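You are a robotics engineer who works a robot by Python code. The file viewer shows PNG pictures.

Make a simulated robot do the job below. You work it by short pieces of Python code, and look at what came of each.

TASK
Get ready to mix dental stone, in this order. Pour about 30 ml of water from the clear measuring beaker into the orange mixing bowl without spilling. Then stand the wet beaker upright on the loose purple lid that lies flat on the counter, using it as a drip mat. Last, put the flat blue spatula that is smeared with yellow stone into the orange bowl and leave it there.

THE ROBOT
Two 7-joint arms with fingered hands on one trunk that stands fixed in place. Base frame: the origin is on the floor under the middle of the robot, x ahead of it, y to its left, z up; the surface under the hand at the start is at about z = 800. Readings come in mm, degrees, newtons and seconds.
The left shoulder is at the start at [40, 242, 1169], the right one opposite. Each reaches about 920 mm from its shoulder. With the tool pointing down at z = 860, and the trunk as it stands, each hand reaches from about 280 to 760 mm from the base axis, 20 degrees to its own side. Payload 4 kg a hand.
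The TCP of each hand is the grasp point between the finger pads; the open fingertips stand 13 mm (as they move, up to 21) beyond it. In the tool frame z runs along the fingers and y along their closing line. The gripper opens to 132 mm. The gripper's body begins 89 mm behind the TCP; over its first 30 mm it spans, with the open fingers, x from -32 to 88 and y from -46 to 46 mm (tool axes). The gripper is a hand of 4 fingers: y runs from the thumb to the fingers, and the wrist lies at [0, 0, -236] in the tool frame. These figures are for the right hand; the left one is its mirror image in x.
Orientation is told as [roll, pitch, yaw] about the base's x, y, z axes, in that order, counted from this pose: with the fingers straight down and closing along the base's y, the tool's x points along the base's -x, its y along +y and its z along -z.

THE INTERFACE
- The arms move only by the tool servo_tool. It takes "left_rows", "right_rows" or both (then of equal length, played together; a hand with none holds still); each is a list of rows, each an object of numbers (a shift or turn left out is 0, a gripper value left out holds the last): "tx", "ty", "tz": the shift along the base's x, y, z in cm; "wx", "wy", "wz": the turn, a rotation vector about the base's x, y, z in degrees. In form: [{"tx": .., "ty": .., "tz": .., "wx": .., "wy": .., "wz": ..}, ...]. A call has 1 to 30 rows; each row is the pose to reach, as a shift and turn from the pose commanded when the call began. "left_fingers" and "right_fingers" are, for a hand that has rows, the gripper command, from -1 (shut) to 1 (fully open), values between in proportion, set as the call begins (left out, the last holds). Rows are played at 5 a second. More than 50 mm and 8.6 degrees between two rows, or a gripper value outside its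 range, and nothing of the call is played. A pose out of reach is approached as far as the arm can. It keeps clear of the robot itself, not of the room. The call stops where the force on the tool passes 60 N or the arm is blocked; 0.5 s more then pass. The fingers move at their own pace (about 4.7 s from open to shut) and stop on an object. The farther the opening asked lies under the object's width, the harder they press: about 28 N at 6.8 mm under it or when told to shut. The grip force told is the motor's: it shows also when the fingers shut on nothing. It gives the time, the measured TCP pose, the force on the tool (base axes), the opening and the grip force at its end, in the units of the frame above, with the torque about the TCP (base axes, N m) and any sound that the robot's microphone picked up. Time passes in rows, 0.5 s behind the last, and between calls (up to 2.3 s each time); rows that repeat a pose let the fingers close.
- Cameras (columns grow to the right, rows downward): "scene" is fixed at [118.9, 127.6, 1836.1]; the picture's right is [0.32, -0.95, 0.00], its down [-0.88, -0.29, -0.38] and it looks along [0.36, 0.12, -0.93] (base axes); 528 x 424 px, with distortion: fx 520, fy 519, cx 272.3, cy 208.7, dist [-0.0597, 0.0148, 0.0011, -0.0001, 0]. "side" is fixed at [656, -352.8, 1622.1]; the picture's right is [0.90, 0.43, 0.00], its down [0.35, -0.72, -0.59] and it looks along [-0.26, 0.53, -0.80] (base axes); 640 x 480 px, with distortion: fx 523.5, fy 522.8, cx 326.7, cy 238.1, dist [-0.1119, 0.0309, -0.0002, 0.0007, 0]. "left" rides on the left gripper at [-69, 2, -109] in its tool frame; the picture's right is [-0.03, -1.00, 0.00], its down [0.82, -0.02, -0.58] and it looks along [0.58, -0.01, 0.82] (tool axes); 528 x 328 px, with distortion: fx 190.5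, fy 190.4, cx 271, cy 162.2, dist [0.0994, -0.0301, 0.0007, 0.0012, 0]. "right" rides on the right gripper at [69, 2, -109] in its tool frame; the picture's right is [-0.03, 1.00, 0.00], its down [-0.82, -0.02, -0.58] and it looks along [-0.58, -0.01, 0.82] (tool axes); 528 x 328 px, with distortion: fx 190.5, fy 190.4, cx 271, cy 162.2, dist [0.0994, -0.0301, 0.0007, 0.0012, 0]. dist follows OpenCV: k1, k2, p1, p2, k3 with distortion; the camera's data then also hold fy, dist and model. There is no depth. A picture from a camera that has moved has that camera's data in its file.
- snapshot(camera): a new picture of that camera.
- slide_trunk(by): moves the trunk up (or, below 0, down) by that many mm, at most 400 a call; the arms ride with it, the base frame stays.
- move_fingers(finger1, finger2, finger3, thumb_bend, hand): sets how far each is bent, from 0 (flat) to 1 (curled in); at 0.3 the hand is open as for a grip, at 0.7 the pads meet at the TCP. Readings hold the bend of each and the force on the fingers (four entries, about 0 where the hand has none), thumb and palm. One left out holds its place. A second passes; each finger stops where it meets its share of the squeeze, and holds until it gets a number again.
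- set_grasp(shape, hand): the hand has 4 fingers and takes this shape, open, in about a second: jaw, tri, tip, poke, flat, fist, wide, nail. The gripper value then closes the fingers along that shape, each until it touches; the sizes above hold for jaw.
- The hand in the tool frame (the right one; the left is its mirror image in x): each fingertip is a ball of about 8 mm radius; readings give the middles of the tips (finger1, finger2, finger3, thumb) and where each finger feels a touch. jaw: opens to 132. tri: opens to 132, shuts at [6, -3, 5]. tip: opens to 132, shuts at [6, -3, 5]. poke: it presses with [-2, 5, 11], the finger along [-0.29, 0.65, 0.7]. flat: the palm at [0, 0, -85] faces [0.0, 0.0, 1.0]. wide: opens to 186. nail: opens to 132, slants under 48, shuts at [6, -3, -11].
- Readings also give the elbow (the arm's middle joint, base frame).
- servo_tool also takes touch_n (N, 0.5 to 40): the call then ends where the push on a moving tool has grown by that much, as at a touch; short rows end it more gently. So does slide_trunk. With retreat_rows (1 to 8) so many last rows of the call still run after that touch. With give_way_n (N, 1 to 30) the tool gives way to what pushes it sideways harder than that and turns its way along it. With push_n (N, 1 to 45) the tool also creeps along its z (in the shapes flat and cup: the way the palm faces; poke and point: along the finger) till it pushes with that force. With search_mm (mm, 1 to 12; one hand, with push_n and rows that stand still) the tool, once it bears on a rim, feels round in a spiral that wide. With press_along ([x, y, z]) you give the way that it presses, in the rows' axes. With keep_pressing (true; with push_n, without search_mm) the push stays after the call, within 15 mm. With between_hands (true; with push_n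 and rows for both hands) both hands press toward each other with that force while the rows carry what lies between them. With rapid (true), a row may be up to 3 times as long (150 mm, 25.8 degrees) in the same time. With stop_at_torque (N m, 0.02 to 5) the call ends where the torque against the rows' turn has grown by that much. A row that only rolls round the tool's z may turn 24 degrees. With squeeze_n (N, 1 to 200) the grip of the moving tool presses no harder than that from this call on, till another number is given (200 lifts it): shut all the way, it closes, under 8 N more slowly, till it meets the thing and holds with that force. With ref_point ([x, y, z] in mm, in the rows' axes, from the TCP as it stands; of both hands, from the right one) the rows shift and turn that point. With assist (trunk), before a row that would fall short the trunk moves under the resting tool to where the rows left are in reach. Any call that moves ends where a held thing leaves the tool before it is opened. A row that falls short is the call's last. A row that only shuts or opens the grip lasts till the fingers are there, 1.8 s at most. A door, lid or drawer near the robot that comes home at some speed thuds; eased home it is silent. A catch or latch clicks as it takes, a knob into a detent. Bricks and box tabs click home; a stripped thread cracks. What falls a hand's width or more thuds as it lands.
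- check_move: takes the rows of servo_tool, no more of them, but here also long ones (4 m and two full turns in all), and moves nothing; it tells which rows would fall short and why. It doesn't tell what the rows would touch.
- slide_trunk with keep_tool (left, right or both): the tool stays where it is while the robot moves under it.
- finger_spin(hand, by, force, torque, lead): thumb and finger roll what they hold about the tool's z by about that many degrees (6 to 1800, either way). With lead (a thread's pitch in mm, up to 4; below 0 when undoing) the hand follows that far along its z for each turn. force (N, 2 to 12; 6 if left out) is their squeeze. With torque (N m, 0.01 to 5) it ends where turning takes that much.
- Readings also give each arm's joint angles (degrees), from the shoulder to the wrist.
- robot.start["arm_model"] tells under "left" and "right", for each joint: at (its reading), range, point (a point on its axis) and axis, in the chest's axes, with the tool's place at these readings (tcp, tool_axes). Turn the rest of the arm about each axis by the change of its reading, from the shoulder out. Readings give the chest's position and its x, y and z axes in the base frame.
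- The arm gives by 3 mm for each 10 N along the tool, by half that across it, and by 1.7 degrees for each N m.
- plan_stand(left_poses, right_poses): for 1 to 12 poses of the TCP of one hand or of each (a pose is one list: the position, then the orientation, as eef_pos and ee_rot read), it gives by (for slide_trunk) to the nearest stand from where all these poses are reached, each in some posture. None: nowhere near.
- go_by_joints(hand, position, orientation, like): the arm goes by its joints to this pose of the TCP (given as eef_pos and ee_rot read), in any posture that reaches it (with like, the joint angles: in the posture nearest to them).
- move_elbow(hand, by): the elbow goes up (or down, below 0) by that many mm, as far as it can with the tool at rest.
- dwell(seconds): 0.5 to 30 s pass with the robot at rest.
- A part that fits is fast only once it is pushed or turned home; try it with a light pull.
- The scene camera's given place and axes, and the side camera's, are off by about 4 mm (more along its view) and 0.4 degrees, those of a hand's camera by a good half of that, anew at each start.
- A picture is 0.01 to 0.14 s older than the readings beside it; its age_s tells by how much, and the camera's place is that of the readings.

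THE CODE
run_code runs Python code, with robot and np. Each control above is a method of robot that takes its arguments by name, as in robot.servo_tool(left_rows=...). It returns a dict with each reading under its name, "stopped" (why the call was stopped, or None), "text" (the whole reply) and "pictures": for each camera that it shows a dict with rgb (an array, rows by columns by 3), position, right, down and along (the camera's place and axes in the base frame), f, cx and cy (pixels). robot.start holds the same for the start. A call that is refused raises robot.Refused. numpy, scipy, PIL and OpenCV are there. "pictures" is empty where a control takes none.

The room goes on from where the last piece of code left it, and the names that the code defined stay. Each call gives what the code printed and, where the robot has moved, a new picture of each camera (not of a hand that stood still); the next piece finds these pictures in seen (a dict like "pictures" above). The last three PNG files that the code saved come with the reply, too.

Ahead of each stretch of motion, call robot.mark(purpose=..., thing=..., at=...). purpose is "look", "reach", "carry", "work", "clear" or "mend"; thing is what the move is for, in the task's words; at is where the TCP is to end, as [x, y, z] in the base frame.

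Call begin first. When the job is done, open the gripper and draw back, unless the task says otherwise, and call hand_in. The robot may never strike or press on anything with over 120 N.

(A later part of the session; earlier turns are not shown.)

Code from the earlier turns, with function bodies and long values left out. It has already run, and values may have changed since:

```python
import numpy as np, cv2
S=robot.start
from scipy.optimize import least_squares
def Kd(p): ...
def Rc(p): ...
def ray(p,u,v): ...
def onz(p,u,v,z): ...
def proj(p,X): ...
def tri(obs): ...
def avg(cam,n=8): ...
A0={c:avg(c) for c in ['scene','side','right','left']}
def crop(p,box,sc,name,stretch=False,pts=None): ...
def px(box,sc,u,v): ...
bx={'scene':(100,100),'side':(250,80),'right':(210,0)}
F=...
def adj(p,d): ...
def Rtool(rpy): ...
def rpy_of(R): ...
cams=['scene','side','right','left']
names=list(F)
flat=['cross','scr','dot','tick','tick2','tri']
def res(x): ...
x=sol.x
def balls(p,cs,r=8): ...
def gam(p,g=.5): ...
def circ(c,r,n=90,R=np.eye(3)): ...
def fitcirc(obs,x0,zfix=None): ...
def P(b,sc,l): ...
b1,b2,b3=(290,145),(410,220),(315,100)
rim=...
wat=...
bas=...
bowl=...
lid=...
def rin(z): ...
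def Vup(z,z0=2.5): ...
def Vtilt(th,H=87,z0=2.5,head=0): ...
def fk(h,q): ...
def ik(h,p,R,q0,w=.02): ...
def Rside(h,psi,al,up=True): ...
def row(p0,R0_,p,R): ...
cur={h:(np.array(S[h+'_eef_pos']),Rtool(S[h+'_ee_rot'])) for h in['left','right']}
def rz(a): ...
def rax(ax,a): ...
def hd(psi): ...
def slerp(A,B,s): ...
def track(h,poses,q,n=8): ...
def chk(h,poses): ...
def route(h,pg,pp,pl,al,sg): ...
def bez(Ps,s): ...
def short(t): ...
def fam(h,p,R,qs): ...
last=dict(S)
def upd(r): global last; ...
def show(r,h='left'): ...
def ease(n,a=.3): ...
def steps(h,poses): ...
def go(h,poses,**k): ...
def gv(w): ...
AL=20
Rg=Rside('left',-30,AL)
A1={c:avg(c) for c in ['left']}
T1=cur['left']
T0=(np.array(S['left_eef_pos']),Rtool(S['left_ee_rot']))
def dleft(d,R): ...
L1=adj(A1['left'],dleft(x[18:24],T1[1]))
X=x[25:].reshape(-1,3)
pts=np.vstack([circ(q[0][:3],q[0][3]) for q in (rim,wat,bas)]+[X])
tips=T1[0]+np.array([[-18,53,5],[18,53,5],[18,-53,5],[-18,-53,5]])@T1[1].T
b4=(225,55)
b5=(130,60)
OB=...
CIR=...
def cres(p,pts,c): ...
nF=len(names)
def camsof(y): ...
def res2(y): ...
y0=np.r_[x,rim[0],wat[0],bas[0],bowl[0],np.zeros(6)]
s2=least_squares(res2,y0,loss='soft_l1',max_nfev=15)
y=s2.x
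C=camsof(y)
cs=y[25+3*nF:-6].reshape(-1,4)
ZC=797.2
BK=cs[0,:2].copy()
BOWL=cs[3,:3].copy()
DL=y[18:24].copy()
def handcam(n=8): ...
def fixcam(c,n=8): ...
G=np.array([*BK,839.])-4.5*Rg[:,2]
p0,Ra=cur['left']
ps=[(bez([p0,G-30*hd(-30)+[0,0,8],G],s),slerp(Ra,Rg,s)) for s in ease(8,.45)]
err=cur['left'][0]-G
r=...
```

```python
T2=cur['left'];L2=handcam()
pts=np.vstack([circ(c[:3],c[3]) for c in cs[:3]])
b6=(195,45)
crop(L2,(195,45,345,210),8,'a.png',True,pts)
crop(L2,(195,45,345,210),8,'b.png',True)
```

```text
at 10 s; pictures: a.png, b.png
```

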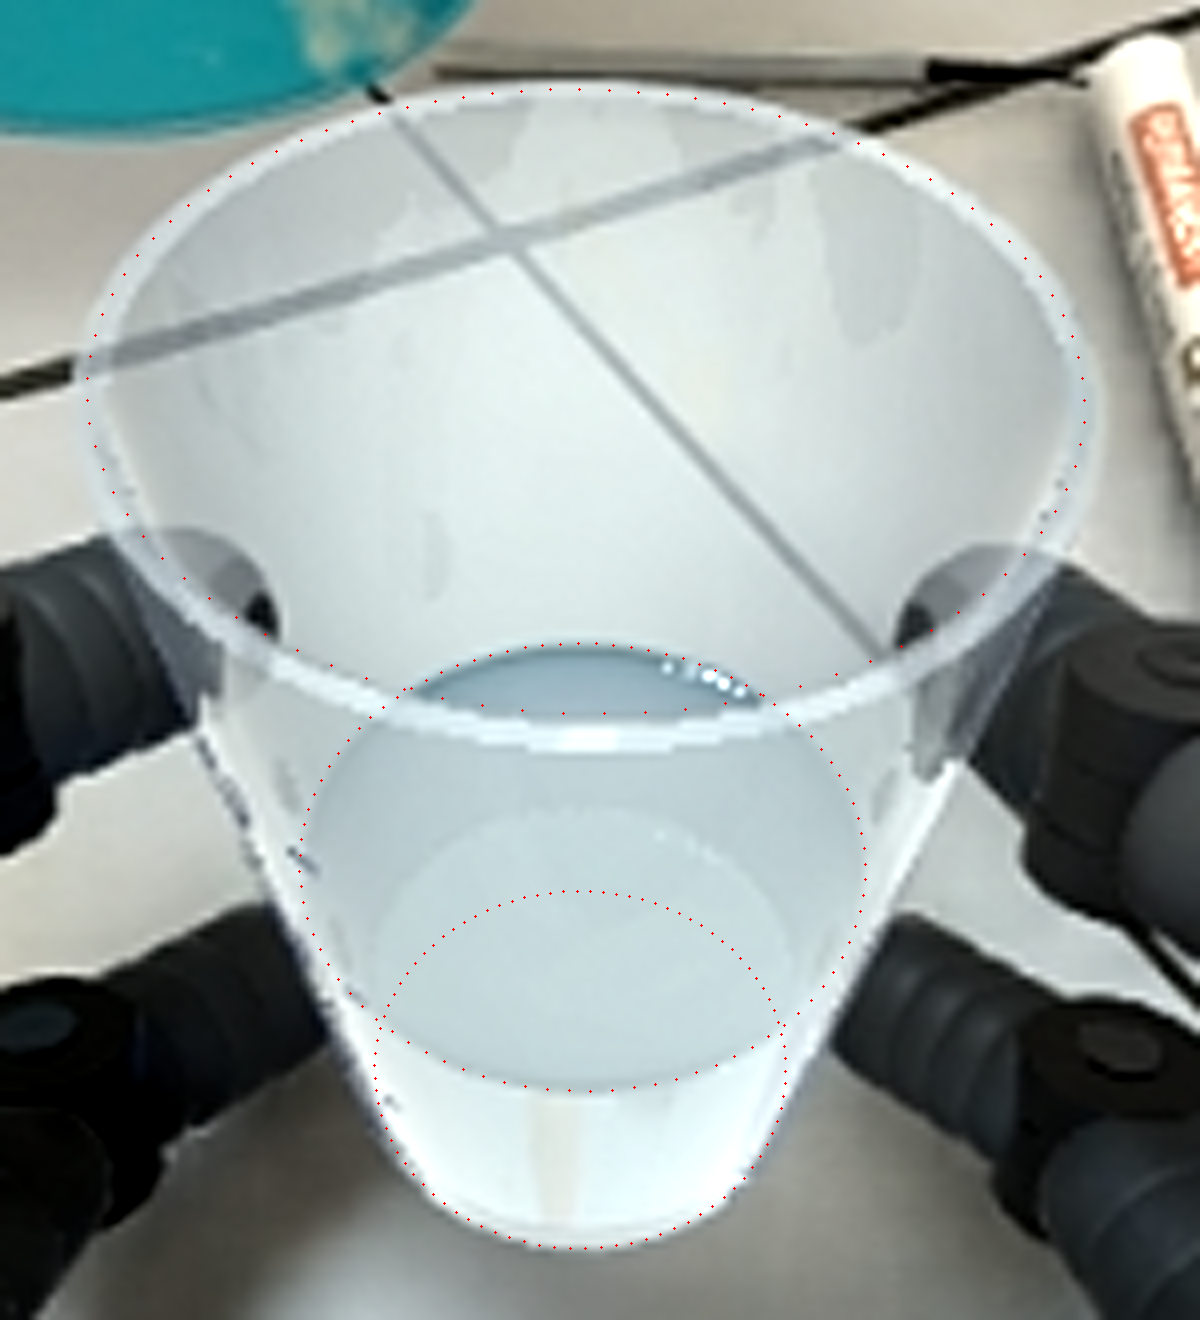

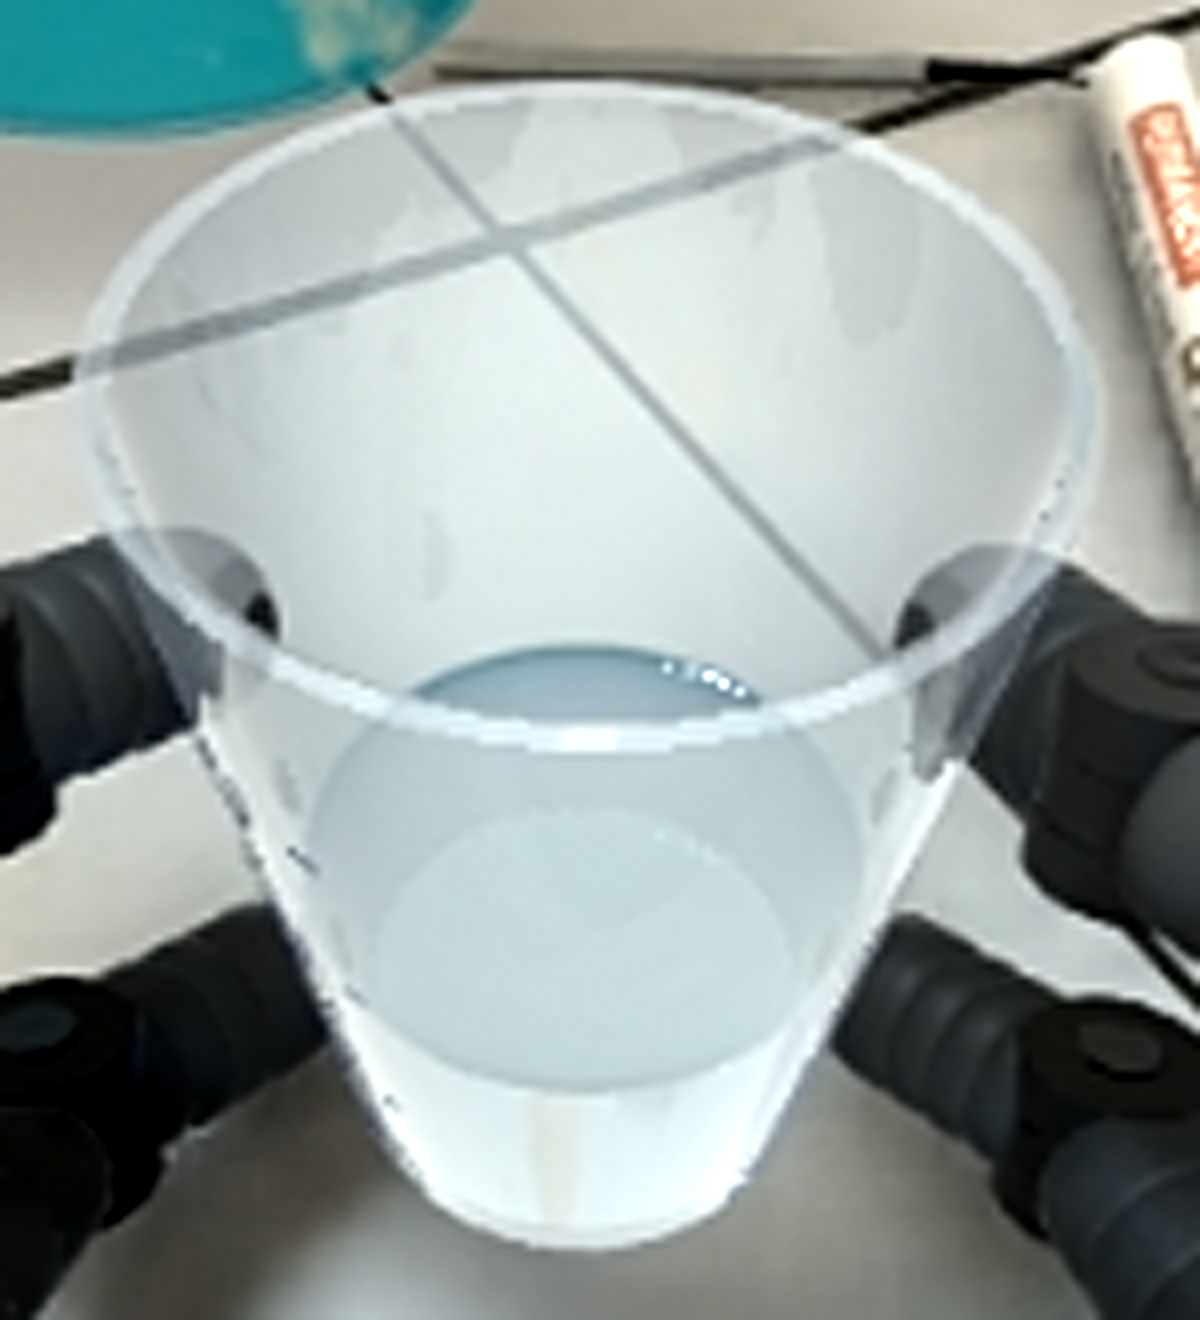

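```python
rin_pts=P(b6,8,[(580,101),(400,124),(250,183),(150,267),(105,380),(140,505),(215,600),(330,675),(470,715),(590,724),(720,712),(860,672),(980,592),(1050,490),(1068,400),(1030,295),(930,195),(780,125)])
rout_pts=P(b6,8,[(580,80),(400,102),(240,162),(125,255),(72,385),(108,540),(200,632),(320,702),(470,745),(590,755),(730,743),(875,700),(1005,612),(1085,500),(1102,400),(1058,283),(945,175),(790,104)])
wat_pts=P(b6,8,[(580,645),(480,661),(420,692),(335,780),(305,870),(390,1025),(480,1078),(585,1093),(690,1078),(790,1020),(862,870),(835,780),(760,705),(680,660)])
def fit1(p,pts,z):
    s=least_squares(lambda c:cres(p,pts,np.array([c[0],c[1],z,c[2]])),[*BK,28]);return s.x.round(2),np.std(s.fun).round(2)
for z in(882.4,883.15):print(z,fit1(L2,rin_pts,z),fit1(L2,rout_pts,z))
for z in(833.5,834.3,835):print(z,fit1(L2,wat_pts,z))
def intool(p,T,uv,xp):
    o,r_=ray(p,*uv);o=T[1].T@(o-T[0]);r_=T[1].T@r_;return (o+r_*(xp-o[0])/r_[0]).round(0)
print('joints',intool(L2,T2,(127,155),-29),intool(L2,T2,(181,121),-27),intool(L2,T2,(198,174),9),intool(L2,T2,(344,128),-27))
Bp=T2[1].T@(np.array([BK[0]-.3,BK[1]+.1,ZC])-T2[0]);BR=T2[1].T@rz(-30)   # beaker frame in tool
print(Bp)
def seg(a,b,ra,rb,n=10): return [np.r_[np.array(a)+(np.array(b)-np.array(a))*s,ra+(rb-ra)*s] for s in np.linspace(0,1,n)]
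HS=[]
for sx in(-18,18):
    for sy in(-1,1):
        HS+=seg([sx,32*sy,5],[sx,45*sy,-7],9,11)+seg([sx,45*sy,-7],[sx,57*sy,-45],11,14)+seg([sx,57*sy,-45],[sx,33*sy,-92],14,17)+seg([sx,30*sy,-92],[sx,28*sy,-130],18,18)
HS+=seg([0,0,-130],[0,0,-236],40,48)+[np.array([-72,2,-112,22])]
for zz in np.linspace(0,86,16): HS+=[np.r_[Bp+BR@q,0] for q in circ([0,0,zz],23+zz*.093,24)]
HS=np.array(HS)
BW=np.vstack([circ([BOWL[0],BOWL[1],z],rr,180) for z,rr in[(884,65),(884,61),(870,63.5),(855,61),(840,57)]])
def clear(p,R,HS_=None):
    H=HS if HS_ is None else HS_
    Q=p+H[:,:3]@R.T;D=np.linalg.norm(Q[:,None]-BW[None],axis=2)-H[:,3:4];return D.min()
def pourpose(pp,off,th,lip):
    Rb=rax(hd(pp+off+90),th)@rz(pp);R=Rb@BR.T
    lt=Bp+BR@(30.5*hd(off)+[0,0,86]);return np.array(lip)-R@lt,R
for off in(90,70,55,40):
    print(off,[(th,[round(clear(*pourpose(-18,off,th,BOWL+[0,0,h]-8*hd(-18+off)))) for h in(25,35,45,55)]) for th in(45,55,61,66,72)])
```

```text
882.4 (array([613.1 , 211.95,  29.35]), np.float64(0.63)) (array([613.3 , 211.87,  31.56]), np.float64(0.75))
883.15 (array([612.17, 212.48,  28.97]), np.float64(0.63)) (array([612.36, 212.41,  31.15]), np.float64(0.75))
833.5 (array([613.33, 211.64,  24.61]), np.float64(0.36))
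834.3 (array([612.79, 211.95,  24.43]), np.float64(0.36))
835 (array([612.31, 212.22,  24.27]), np.float64(0.36))
joints [-29.  48. -50.] [-27.  44. -15.] [  9.  43. -13.] [-27. -38. -19.]
[38.32023186  0.15979183 20.14698881]
90 [(45, [-10, -13, -12, -9]), (55, [-8, -12, -13, -7]), (61, [-9, -10, -13, -4]), (66, [-10, -8, -12, -2]), (72, [-11, -12, -8, 2])]
70 [(45, [-10, -7, -9, 0]), (55, [-9, -10, -4, 6]), (61, [-6, -9, 1, 11]), (66, [-8, -5, 5, 15]), (72, [-6, 1, 11, 21])]
55 [(45, [-9, -8, -4, 6]), (55, [-4, -4, 5, 14]), (61, [-4, 2, 11, 20]), (66, [0, 7, 16, 25]), (72, [4, 12, 22, 31])]
40 [(45, [-1, -5, 0, 5]), (55, [0, 3, 10, 19]), (61, [1, 9, 17, 27]), (66, [5, 14, 23, 33]), (72, [11, 21, 30, 40])]
at 10 s; pictures: none, as the robot has not moved
```

```python
def rin(z): return 24.6+(z-36.8)*0.0925
V0=Vup(36.8,2.2);print(V0,[(t,round(float(V0-Vtilt(t,85.7,2.2)),1)) for t in range(60,76)])
HS=[]
for sx in(-18,18):
    for sy in(-1,1):
        HS+=seg([sx,32*sy,5],[sx,42*sy,-15],9,11)+seg([sx,42*sy,-15],[sx,50*sy,-50],11,14)+seg([sx,50*sy,-50],[sx,33*sy,-92],14,17)+seg([sx,30*sy,-92],[sx,28*sy,-130],18,18)
HS+=seg([0,0,-130],[0,0,-236],40,50)+[np.array([-72,2,-112,22])]
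for zz in np.linspace(0,86,16): HS+=[np.r_[Bp+BR@q,0] for q in circ([0,0,zz],23.3+zz*.093,24)]
HS=np.array(HS)
def sm(s): s=np.clip(s,0,1);return s*s*(3-2*s)
def lipat(pp,off,th): return BOWL+[0,0,np.interp(th,[50,61,72],[46,39,30])]-8*hd(pp+off)
def carry(pp,off,n=22):
    p0,Ra=cur['left'];pe,Re=pourpose(pp,off,52,lipat(pp,off,52));out=[]
    for s in ease(n,.35):
        R=pourpose(-30+(pp+30)*s,off,52*sm((s-.4)/1.2)*2,[0,0,0])[1]
        out.append((bez([p0,p0+[0,0,130],pe+[45,-90,12],pe],s),R))
    return out
for pp,off in[(-15,55),(-22,55),(-30,55),(-15,65),(-22,65),(-5,50)]:
    c=carry(pp,off);po=[pourpose(pp,off,t,lipat(pp,off,t)) for t in(61,66,74,52)]
    print(pp,off,steps('left',c),round(min(clear(*q) for q in c)),[round(clear(*q)) for q in po],short(chk('left',c+po+route('left',-30,-18,-50,AL,-1)[-2:])))
for t in(52,72):
    q=pourpose(-15,55,t,lipat(-15,55,t));print(q[0],q[0]-236*q[1][:,2]);fam('left',*q,[9,20,-21,109,-140,25,-72])
track('left',carry(-15,55)[2::3],last['left_joint angles'],2)
```

```text
57.59336366742023 [(60, -3.7), (61, -0.4), (62, 3.0), (63, 6.3), (64, 9.6), (65, 12.9), (66, 16.1), (67, 19.3), (68, 22.4), (69, 25.4), (70, 28.3), (71, 31.2), (72, 33.9), (73, 36.6), (74, 39.2), (75, 41.7)]
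-15 55 (np.float64(31.4), np.float64(7.3)) 4 [8, 9, 13, 4] every row is in reach
-22 55 (np.float64(32.2), np.float64(7.2)) 4 [8, 9, 13, 4] every row is in reach
-30 55 (np.float64(32.9), np.float64(7.2)) 4 [8, 9, 13, 4] every row is in reach
-15 65 (np.float64(30.5), np.float64(7.3)) 1 [4, 5, 9, 1] every row is in reach
-22 65 (np.float64(31.2), np.float64(7.2)) 1 [4, 5, 9, 1] every row is in reach
-5 50 (np.float64(30.9), np.float64(7.4)) 6 [10, 12, 16, 6] every row is in reach
[361.95984617 471.49472756 928.34999626] [ 233.94749142  602.10623016 1077.5125667 ]
   sw 0 [  16.   20.   60.  115. -109.  129.  -88.] margin -14.0 elb [119. 389. 856.] 0.0
   sw 15 [  5.  27.  55. 115. -99. 116. -84.] margin -1.0 elb [ 59. 424. 865.] 0.0
   sw 30 [ -7.  34.  52. 115. -92. 103. -83.] margin 12.0 elb [  5. 460. 891.] 0.0
   sw 45 [-19.  42.  51. 115. -84.  90. -84.] margin 25.0 elb [-40. 495. 933.] 0.0
   sw 60 [-32.  49.  52. 115. -77.  77. -86.] margin 29.0 elb [-72. 526. 987.] 0.0
   sw 75 [-49.  56.  56. 115. -68.  65. -90.] margin 17.0 elb [ -89.  551. 1051.] 0.0
   sw 90 [-69.  62.  65. 115. -57.  53. -97.] margin -3.0 elb [ -90.  568. 1119.] 0.0
   sw 105 [ -97.   66.   81.  115.  -42.   43. -109.] margin -31.0 elb [ -75.  578. 1187.] 0.0
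   sw 120 [-127.   66.  100.  115.  -21.   36. -126.] margin -61.0 elb [ -44.  577. 1250.] 0.0
[364.54627079 473.66499551 932.37079818] [ 276.26665112  637.61622145 1077.36288163]
   sw 0 [  21.   25.   56.  103. -104.  136.  -71.] margin -21.0 elb [143. 415. 877.] 0.0
   sw 15 [ 10.  32.  51. 103. -94. 124. -69.] margin -9.0 elb [ 89. 449. 885.] 0.0
   sw 30 [ -0.  39.  47. 103. -85. 111. -69.] margin 4.0 elb [ 40. 484. 909.] 0.0
   sw 45 [-11.  47.  45. 103. -77.  99. -71.] margin 16.0 elb [  0. 517. 948.] 0.0
   sw 60 [-24.  55.  45. 103. -68.  88. -75.] margin 27.0 elb [-28. 545. 998.] 0.0
   sw 75 [-40.  63.  49. 103. -59.  77. -80.] margin 26.0 elb [ -44.  568. 1057.] 0.0
   sw 90 [-64.  70.  61. 104. -48.  67. -88.] margin 2.0 elb [ -44.  583. 1119.] 0.0
   sw 105 [-98.  73.  84. 104. -34.  59. -98.] margin -32.0 elb [ -31.  590. 1182.] 0.0
   sw 120 [-137.   72.  111.  104.  -18.   54. -111.] margin -71.0 elb [  -4.  587. 1241.] 0.0
   [607. 215. 854.] [  22.   50.  -36.  108. -146.   22.  -72.] err 0.0 elb [137. 501. 947.] wr [414. 326. 934.]
   [592. 229. 894.] [  19.   53.  -30.  116. -148.   28.  -67.] err 0.0 elb [123. 515. 958.] wr [395. 332. 975.]
   [544. 271. 928.] [   5.   62.  -16.  126. -150.   29.  -60.] err 0.0 elb [ 72. 549. 994.] wr [ 342.  364. 1008.]
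   [479. 331. 939.] [ -31.   68.   18.  133. -138.   24.  -61.] err 0.0 elb [  -8.  573. 1050.] wr [ 280.  418. 1032.]
   [415. 398. 937.] [-49.  57.  46. 131. -93.  38. -90.] err 0.0 elb [ -84.  552. 1049.] wr [ 238.  494. 1061.]
   [374. 451. 931.] [-50.  55.  55. 121. -73.  57. -92.] err 0.0 elb [ -97.  547. 1051.] wr [ 230.  570. 1076.]
   [362. 471. 928.] [-51.  57.  57. 115. -67.  63. -91.] err 0.0 elb [ -90.  553. 1057.] wr [ 233.  601. 1078.]
at 10 s; pictures: scene, side
```

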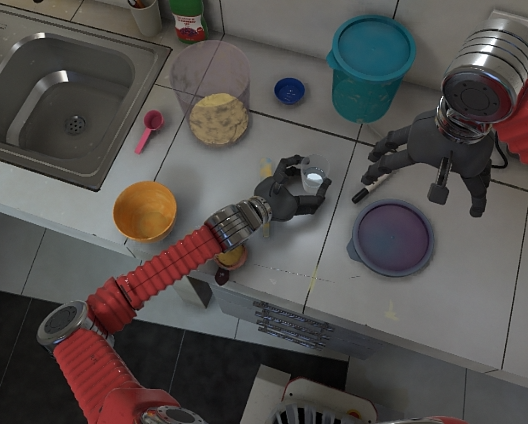

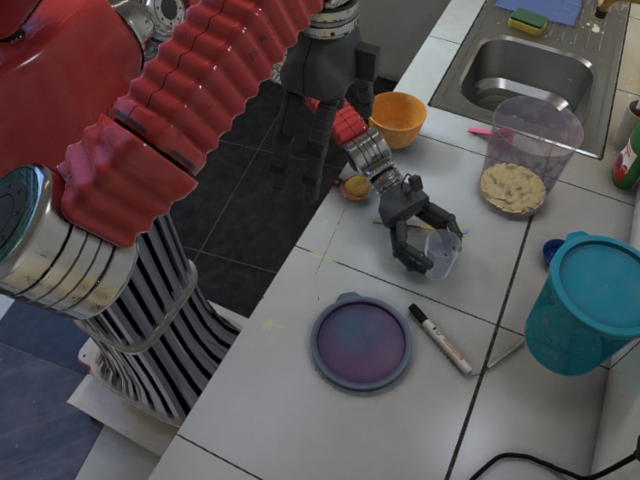

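```python
PP,OFF=-15,50
def lipat(th): return BOWL+[0,0,np.interp(th,[48,61,72],[52,40,30])]-8*hd(PP+OFF)
def PO(th): return pourpose(PP,OFF,th,lipat(th))
p0,Ra=cur['left'];pe,Re=PO(48)
c=[(bez([p0,p0+[0,0,130],pe+[45,-90,12],pe],s),pourpose(-30+(PP+30)*s,OFF,48*sm((s-.35)/1.3)*2,[0,0,0])[1]) for s in ease(26,.35)]
t=chk('left',c+[PO(61),PO(73)]);cl=min(clear(*q) for q in c)
print(steps('left',c),cl,[round(clear(*PO(a))) for a in(55,61,66,72)],t)
if 'every row' in t and cl>7:
    robot.mark(purpose='carry',thing='clear measuring beaker',at=[float(v) for v in pe])
    r=go('left',c);print(pe,rpy_of(Re))
    robot.mark(purpose='work',thing='water from the beaker into the orange mixing bowl',at=[float(v) for v in PO(70)[0]])
    w0=upd(robot.dwell(seconds=3));show(w0)
    T3=cur['left'];L3=handcam()
    def bkpts(T,extra=()):
        Rb=T[1]@BR;o=T[0]+T[1]@Bp
        return np.vstack([circ(o+Rb[:,2]*z,rr,90,Rb) for z,rr in[(0,22.3),(85.7,30.2),*extra]])
    crop(L3,(0,0,528,328),3,'a.png',True,np.vstack([bkpts(T3),circ(BOWL,63.5)]))
    crop(L3,(195,45,345,210),8,'b.png',True,bkpts(T3))
```

```text
(np.float64(27.0), np.float64(5.3)) 6.7614095953500755 [10, 11, 12, 14] every row is in reach
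at 10 s; pictures: scene, side
```

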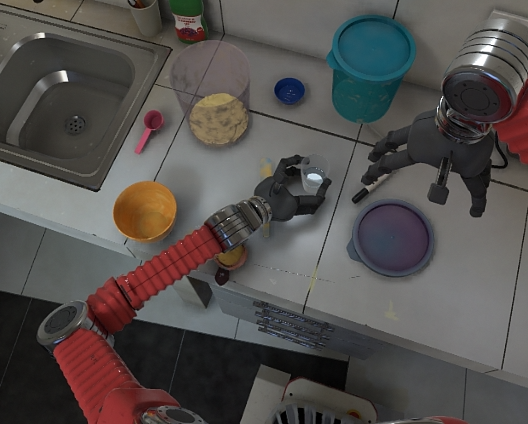

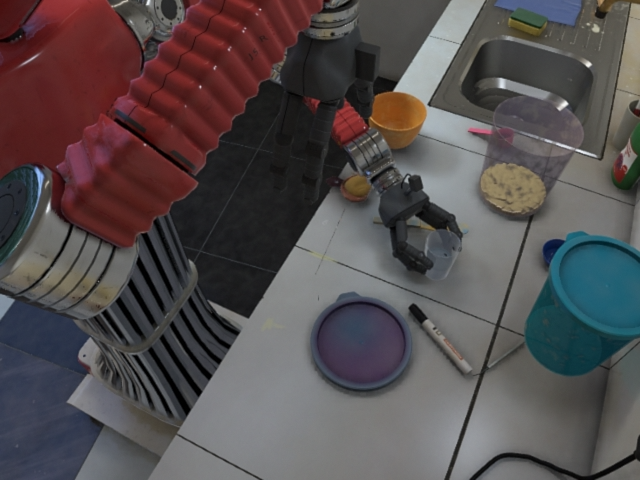

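```python
def lipat(th): return BOWL+[0,0,np.interp(th,[48,61,72],[56,41,30])]-8*hd(PP+OFF)
p0,Ra=cur['left'];pe,Re=PO(48)
c=[(bez([p0,p0+[0,0,140],pe+[35,-95,22],pe],s),pourpose(-30+(PP+30)*s,OFF,48*sm((s-.35)/1.3)*2,[0,0,0])[1]) for s in ease(26,.35)]
t=chk('left',c+[PO(61),PO(73)]);cl=min(clear(*q) for q in c)
print(steps('left',c),cl,[round(clear(*PO(a))) for a in(55,61,66,72)],t)
def bkpts(T,extra=()):
    Rb=T[1]@BR;o=T[0]+T[1]@Bp
    return np.vstack([circ(o+Rb[:,2]*z,rr,90,Rb) for z,rr in[(0,22.3),(85.7,30.2),*extra]])
if 'every row' in t and cl>10:
    robot.mark(purpose='carry',thing='clear measuring beaker',at=[float(v) for v in pe])
    r=go('left',c);print(pe,rpy_of(Re))
    robot.mark(purpose='work',thing='water from the beaker into the orange mixing bowl',at=[float(v) for v in PO(70)[0]])
    w0=upd(robot.dwell(seconds=3));show(w0)
    T3=cur['left'];L3=handcam()
    crop(L3,(0,0,528,328),3,'a.png',True,np.vstack([bkpts(T3),circ(BOWL,63.5)]))
    crop(L3,(195,45,345,210),8,'b.png',True,bkpts(T3))
```

```text
(np.float64(27.1), np.float64(5.3)) 9.890812586053901 [12, 12, 13, 14] every row is in reach
at 10 s; pictures: scene, side
```

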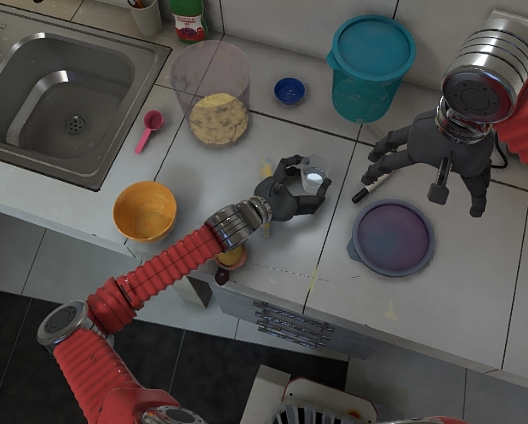

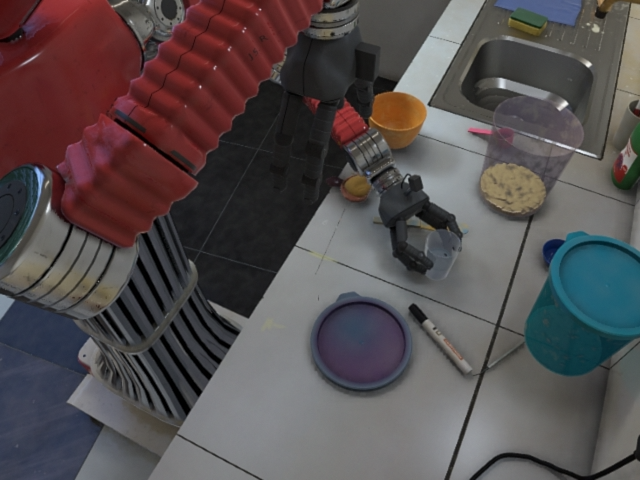

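```python
print([round(clear(*q)) for q in c])
robot.mark(purpose='carry',thing='clear measuring beaker',at=[float(v) for v in pe])
r=go('left',c);print(pe,rpy_of(Re))
robot.mark(purpose='work',thing='water from the beaker into the orange mixing bowl',at=[float(v) for v in PO(70)[0]])
w0=upd(robot.dwell(seconds=3));show(w0)
T3=cur['left'];L3=handcam()
crop(L3,(0,0,528,328),3,'a.png',True,np.vstack([bkpts(T3),circ(BOWL,63.5)]))
crop(L3,(195,45,345,210),8,'b.png',True,bkpts(T3))
```

```text
[73, 74, 76, 80, 86, 92, 97, 103, 108, 110, 104, 98, 86, 72, 61, 51, 40, 31, 24, 17, 14, 12, 11, 10, 10, 10]
t: 15.0
left_eef_pos: [359.2, 474.1, 936.1]
left_ee_rot: [-39.9, -27.9, 17.4]
left_ft_force: [0.4, 0.9, -0.2]
left_wrist_torque: [0.02, 0.01, 0.0]
left_width: 48.1
left_gripper_force: 9.9
left_shape: jaw
left_bend: [0.55, 0.57, 0.57, 0.55]
left_finger forces: [8.6, 9.4, 8.0, 0.0, 9.3, 0.0]
left_fingertips: [[-18.4, 32.5, 5.3], [17.2, 30.5, 5.8], [17.1, -29.4, 5.2], [-18.4, -32.3, 5.3]]
left_touch: [[-18.1, 28.0, 3.2], [18.2, 25.2, 5.1], [16.4, -23.7, 5.6], [-19.3, -27.0, 4.2]]
left_joint angles: [-45.2, 55.5, 57.7, 117.1, -73.6, 69.1, -88.8]
left_elbow: [-86.9, 548.2, 1041.8]
left joints allow a turn about the tool's z of: [80.0, -260.0]
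trunk travel left (down, up): [-396.0, 359.0]
chest position: [20.5, -0.2, 1169.6]
chest axes: [[0.997, 0.0, -0.0775], [0.0, 1.0, -0.0002], [0.0775, 0.0002, 0.997]]
[359.00980692 475.75162264 936.09157994] [-40.29000062 -27.7801461   17.72250124]
t: 18.2
left_eef_pos: [359.4, 474.0, 936.0]
left_ee_rot: [-39.9, -28.0, 17.6]
left_ft_force: [-0.2, -0.1, -0.2]
left_mean force: [-0.06, 0.09, -0.65]
left_wrist_torque: [0.0, 0.0, 0.02]
left_width: 48.1
left_gripper_force: 10.4
left_shape: jaw
left_bend: [0.55, 0.57, 0.57, 0.55]
left_finger forces: [8.5, 9.3, 8.0, 0.0, 9.3, 0.1]
left_fingertips: [[-18.4, 32.5, 5.3], [17.2, 30.5, 5.8], [17.1, -29.4, 5.2], [-18.4, -32.3, 5.3]]
left_touch: [[-17.8, 28.0, 2.8], [17.7, 25.0, 5.4], [17.1, -23.7, 6.1], [-19.7, -26.8, 4.2]]
left_joint angles: [-45.2, 55.4, 57.7, 117.1, -73.6, 69.0, -88.7]
left_elbow: [-86.9, 548.2, 1041.8]
trunk travel left (down, up): [-396.0, 359.0]
chest position: [20.6, -0.3, 1169.6]
chest axes: [[0.997, 0.0, -0.0776], [0.0, 1.0, -0.0001], [0.0776, 0.0001, 0.997]]
at 18 s; pictures: scene, left, side, a.png, b.png
```

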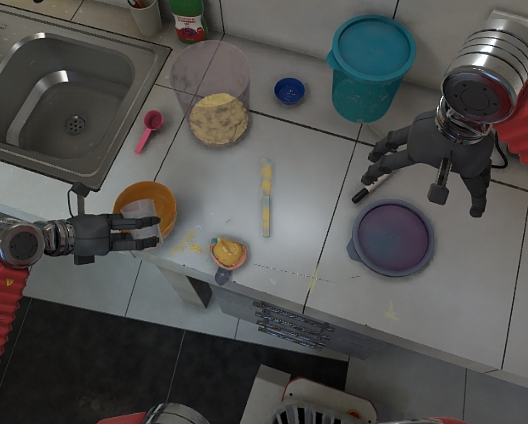

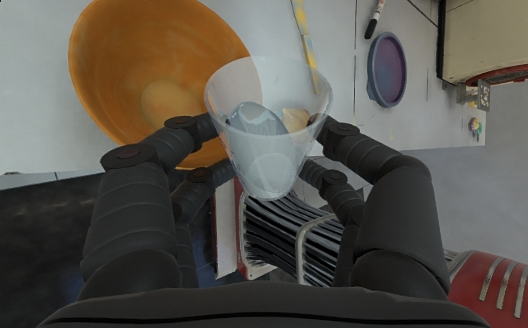

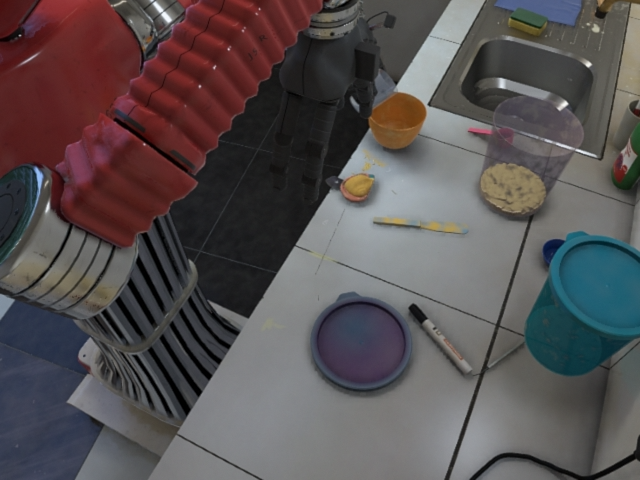

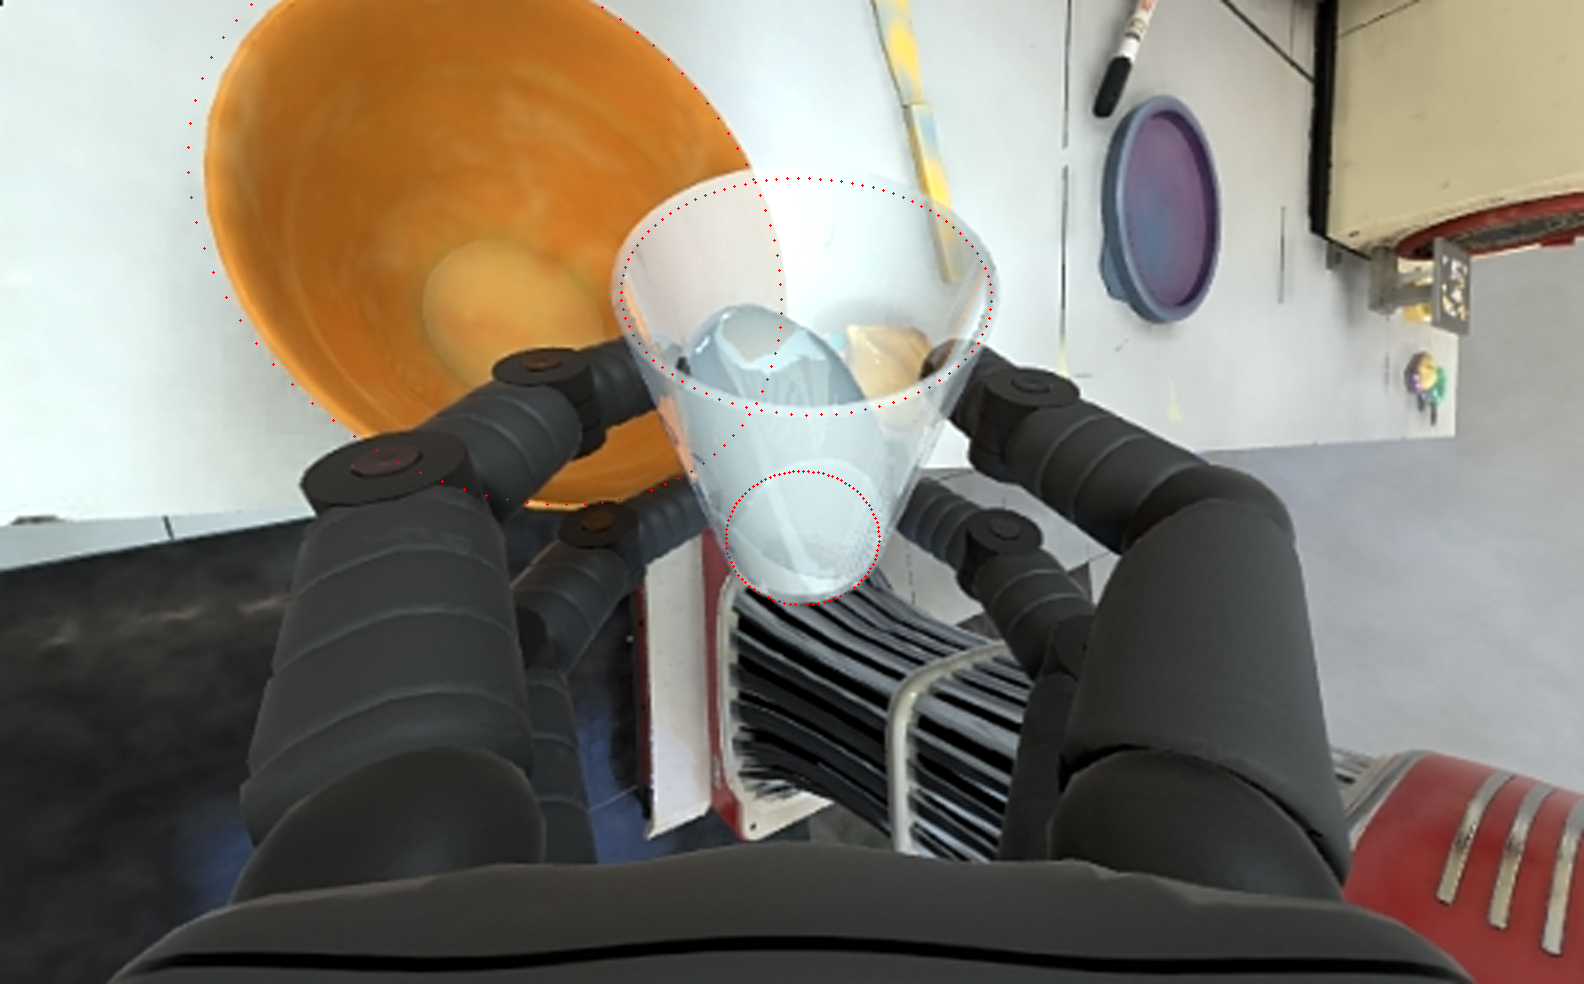

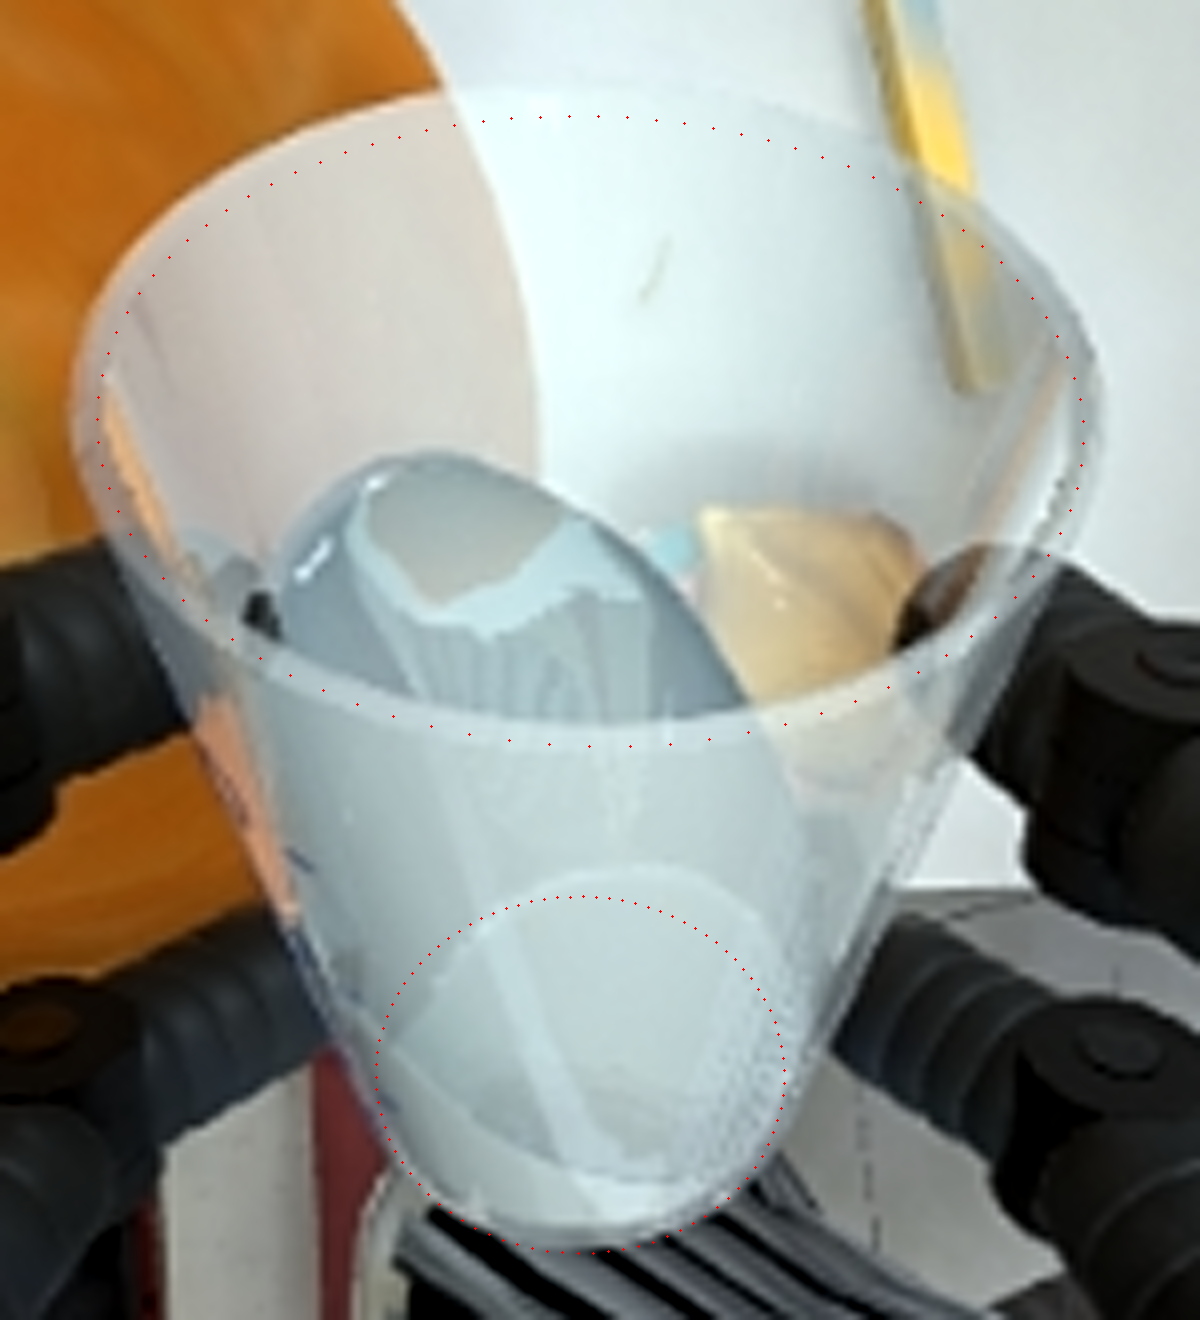

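```python
for L,T in[(C['L1'],T1),(L2,T2),(L3,T3)]: print((T[1].T@(L['position']-T[0])).round(2),(T[1].T@L['along']).round(4),(T[1].T@L['right']).round(4))
def tilt(T): return np.degrees(np.arccos((T[1]@BR)[2,2]))
print('tilt',tilt(T3))
# work in the frame of the grasp picture (beaker fixed to camera)
BO=np.array([612.75,212.1,ZC]);H=85.6
def upvec(L): return Rc(L2).T@Rc(L)@np.array([0,0,1.])
def Vplane(n,h,z0=2.2):
    zz=np.linspace(z0,H,800);r=rin(zz);d=np.clip((h-n[2]*zz)/max(np.hypot(n[0],n[1]),1e-6),-r,r)
    return np.trapezoid(np.pi*r*r-(r*r*np.arccos(d/r)-d*np.sqrt(r*r-d*d)),zz)/1e3
def outline(n,h):
    t=np.linspace(0,2*np.pi,120);k=n[0]*np.cos(t)+n[1]*np.sin(t);z=(h-k*rin(0))/(n[2]+k*.0925)
    m=(z>2.2)&(z<H);return (BO+np.c_[rin(z)*np.cos(t),rin(z)*np.sin(t),z])[m]
from scipy.optimize import brentq
def overlay(L,V,name):
    n=upvec(L);h=brentq(lambda h:Vplane(n,h)-V,-40,90);q=dict(L2);q['rgb']=L['rgb']
    crop(q,(195,45,345,210),8,name,True,np.vstack([outline(n,h),circ(BO+[0,0,H],rin(H))]));print('tilt by camera',np.degrees(np.arccos(n[2])))
overlay(L3,57.6,'a.png')
print(fit1(L3,P((0,0),3,[(205,170),(220,75),(225,270),(290,375),(560,510),(660,495),(745,160),(680,65),(610,5),(783,290)]),883.5))
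```

```text
[-6.8310e+01 -3.0000e-02 -1.0933e+02] [ 0.5834 -0.0153  0.8121] [-2.500e-02 -9.997e-01 -9.000e-04]
[ -68.08   -0.53 -107.14] [ 0.5805 -0.0141  0.8141] [-2.360e-02 -9.997e-01 -6.000e-04]
[-7.0100e+01 -1.0000e-02 -1.0808e+02] [ 0.5835 -0.0176  0.8119] [-0.0272 -0.9996 -0.0021]
tilt 47.6878203366743
tilt by camera 47.99887493772688
(array([412.36, 506.03,  63.91]), np.float64(0.91))
at 18 s; pictures: a.png
```

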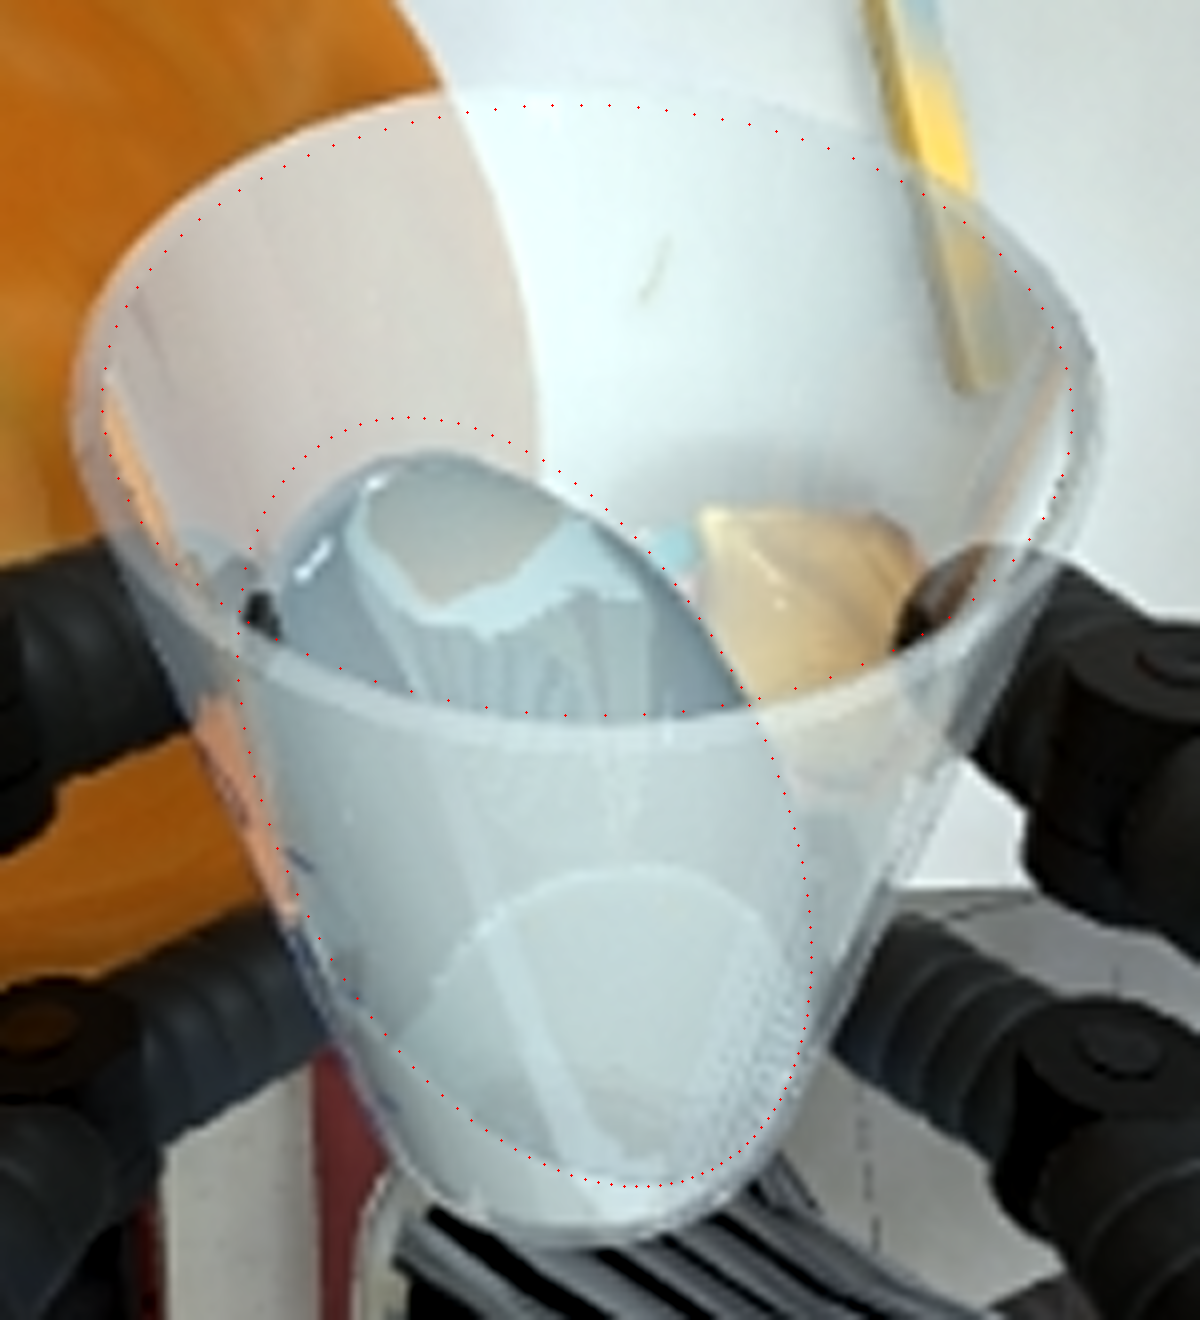

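```python
op=P(b6,8,[(435,452),(380,465),(320,510),(282,575),(278,630),(520,476),(600,522),(680,597),(745,700),(788,800),(740,1150),(650,1182),(560,1170),(470,1122),(405,1060)])
def outl(n,zc,r0,sl,N=720):
    t=np.linspace(0,2*np.pi,N);k=n[0]*np.cos(t)+n[1]*np.sin(t);dz=-k*r0/(n[2]+k*sl);rr=r0+sl*dz
    return BO+np.c_[rr*np.cos(t),rr*np.sin(t),zc+dz]
def ores(Q,pts):
    q=proj(L2,Q).astype(np.float32);return np.array([cv2.pointPolygonTest(q*100,(float(u*100),float(v*100)),True)/100 for u,v in pts])
n3=upvec(L3)
def ntilt(n,a): return rax([-n[1],n[0],0],a)@n
for nm,f,v0 in[('free slope',lambda v:outl(n3,*v),[36.8,24.6,.05]),('cyl',lambda v:outl(n3,v[0],v[1],0),[36.8,24.6]),('cone',lambda v:outl(n3,v[0],v[1],.0925),[36.8,24.6]),('cone+tilt',lambda v:outl(ntilt(n3,v[2]),v[0],v[1],.0925),[36.8,24.6,-1])]:
    s=least_squares(lambda v:ores(f(v),op),v0,diff_step=1e-3);print(nm,s.x.round(3),np.std(s.fun).round(2))
    if nm=='free slope':best=s.x
q=dict(L2);q['rgb']=L3['rgb'];crop(q,(220,90,320,210),11,'a.png',True,outl(n3,*best,N=90))
def Vcyl(th,r,H):
    t=np.radians(th);zz=np.linspace(0,H,800);d=np.clip(r-(H-zz)/np.tan(t),-r,r)
    return np.trapezoid(r*r*np.arccos(d/r)-d*np.sqrt(r*r-d*d),zz)/1e3
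Vc=np.pi*24.7**2*34.6/1e3;print(Vc,[(t,round(float(Vc-Vcyl(t,24.7,83.4)),1)) for t in range(62,78)])
```

```text
free slope [35.977 23.747  0.037] 0.62
cyl [37.565 23.803] 0.93
cone [33.534 23.536] 1.19
cone+tilt [34.725 24.247 -2.89 ] 1.02
66.31623746618945 [(62, -4.9), (63, -1.5), (64, 1.9), (65, 5.2), (66, 8.6), (67, 11.9), (68, 15.2), (69, 18.5), (70, 21.7), (71, 24.8), (72, 27.9), (73, 30.9), (74, 33.9), (75, 36.7), (76, 39.5), (77, 42.2)]
at 18 s; pictures: a.png
```

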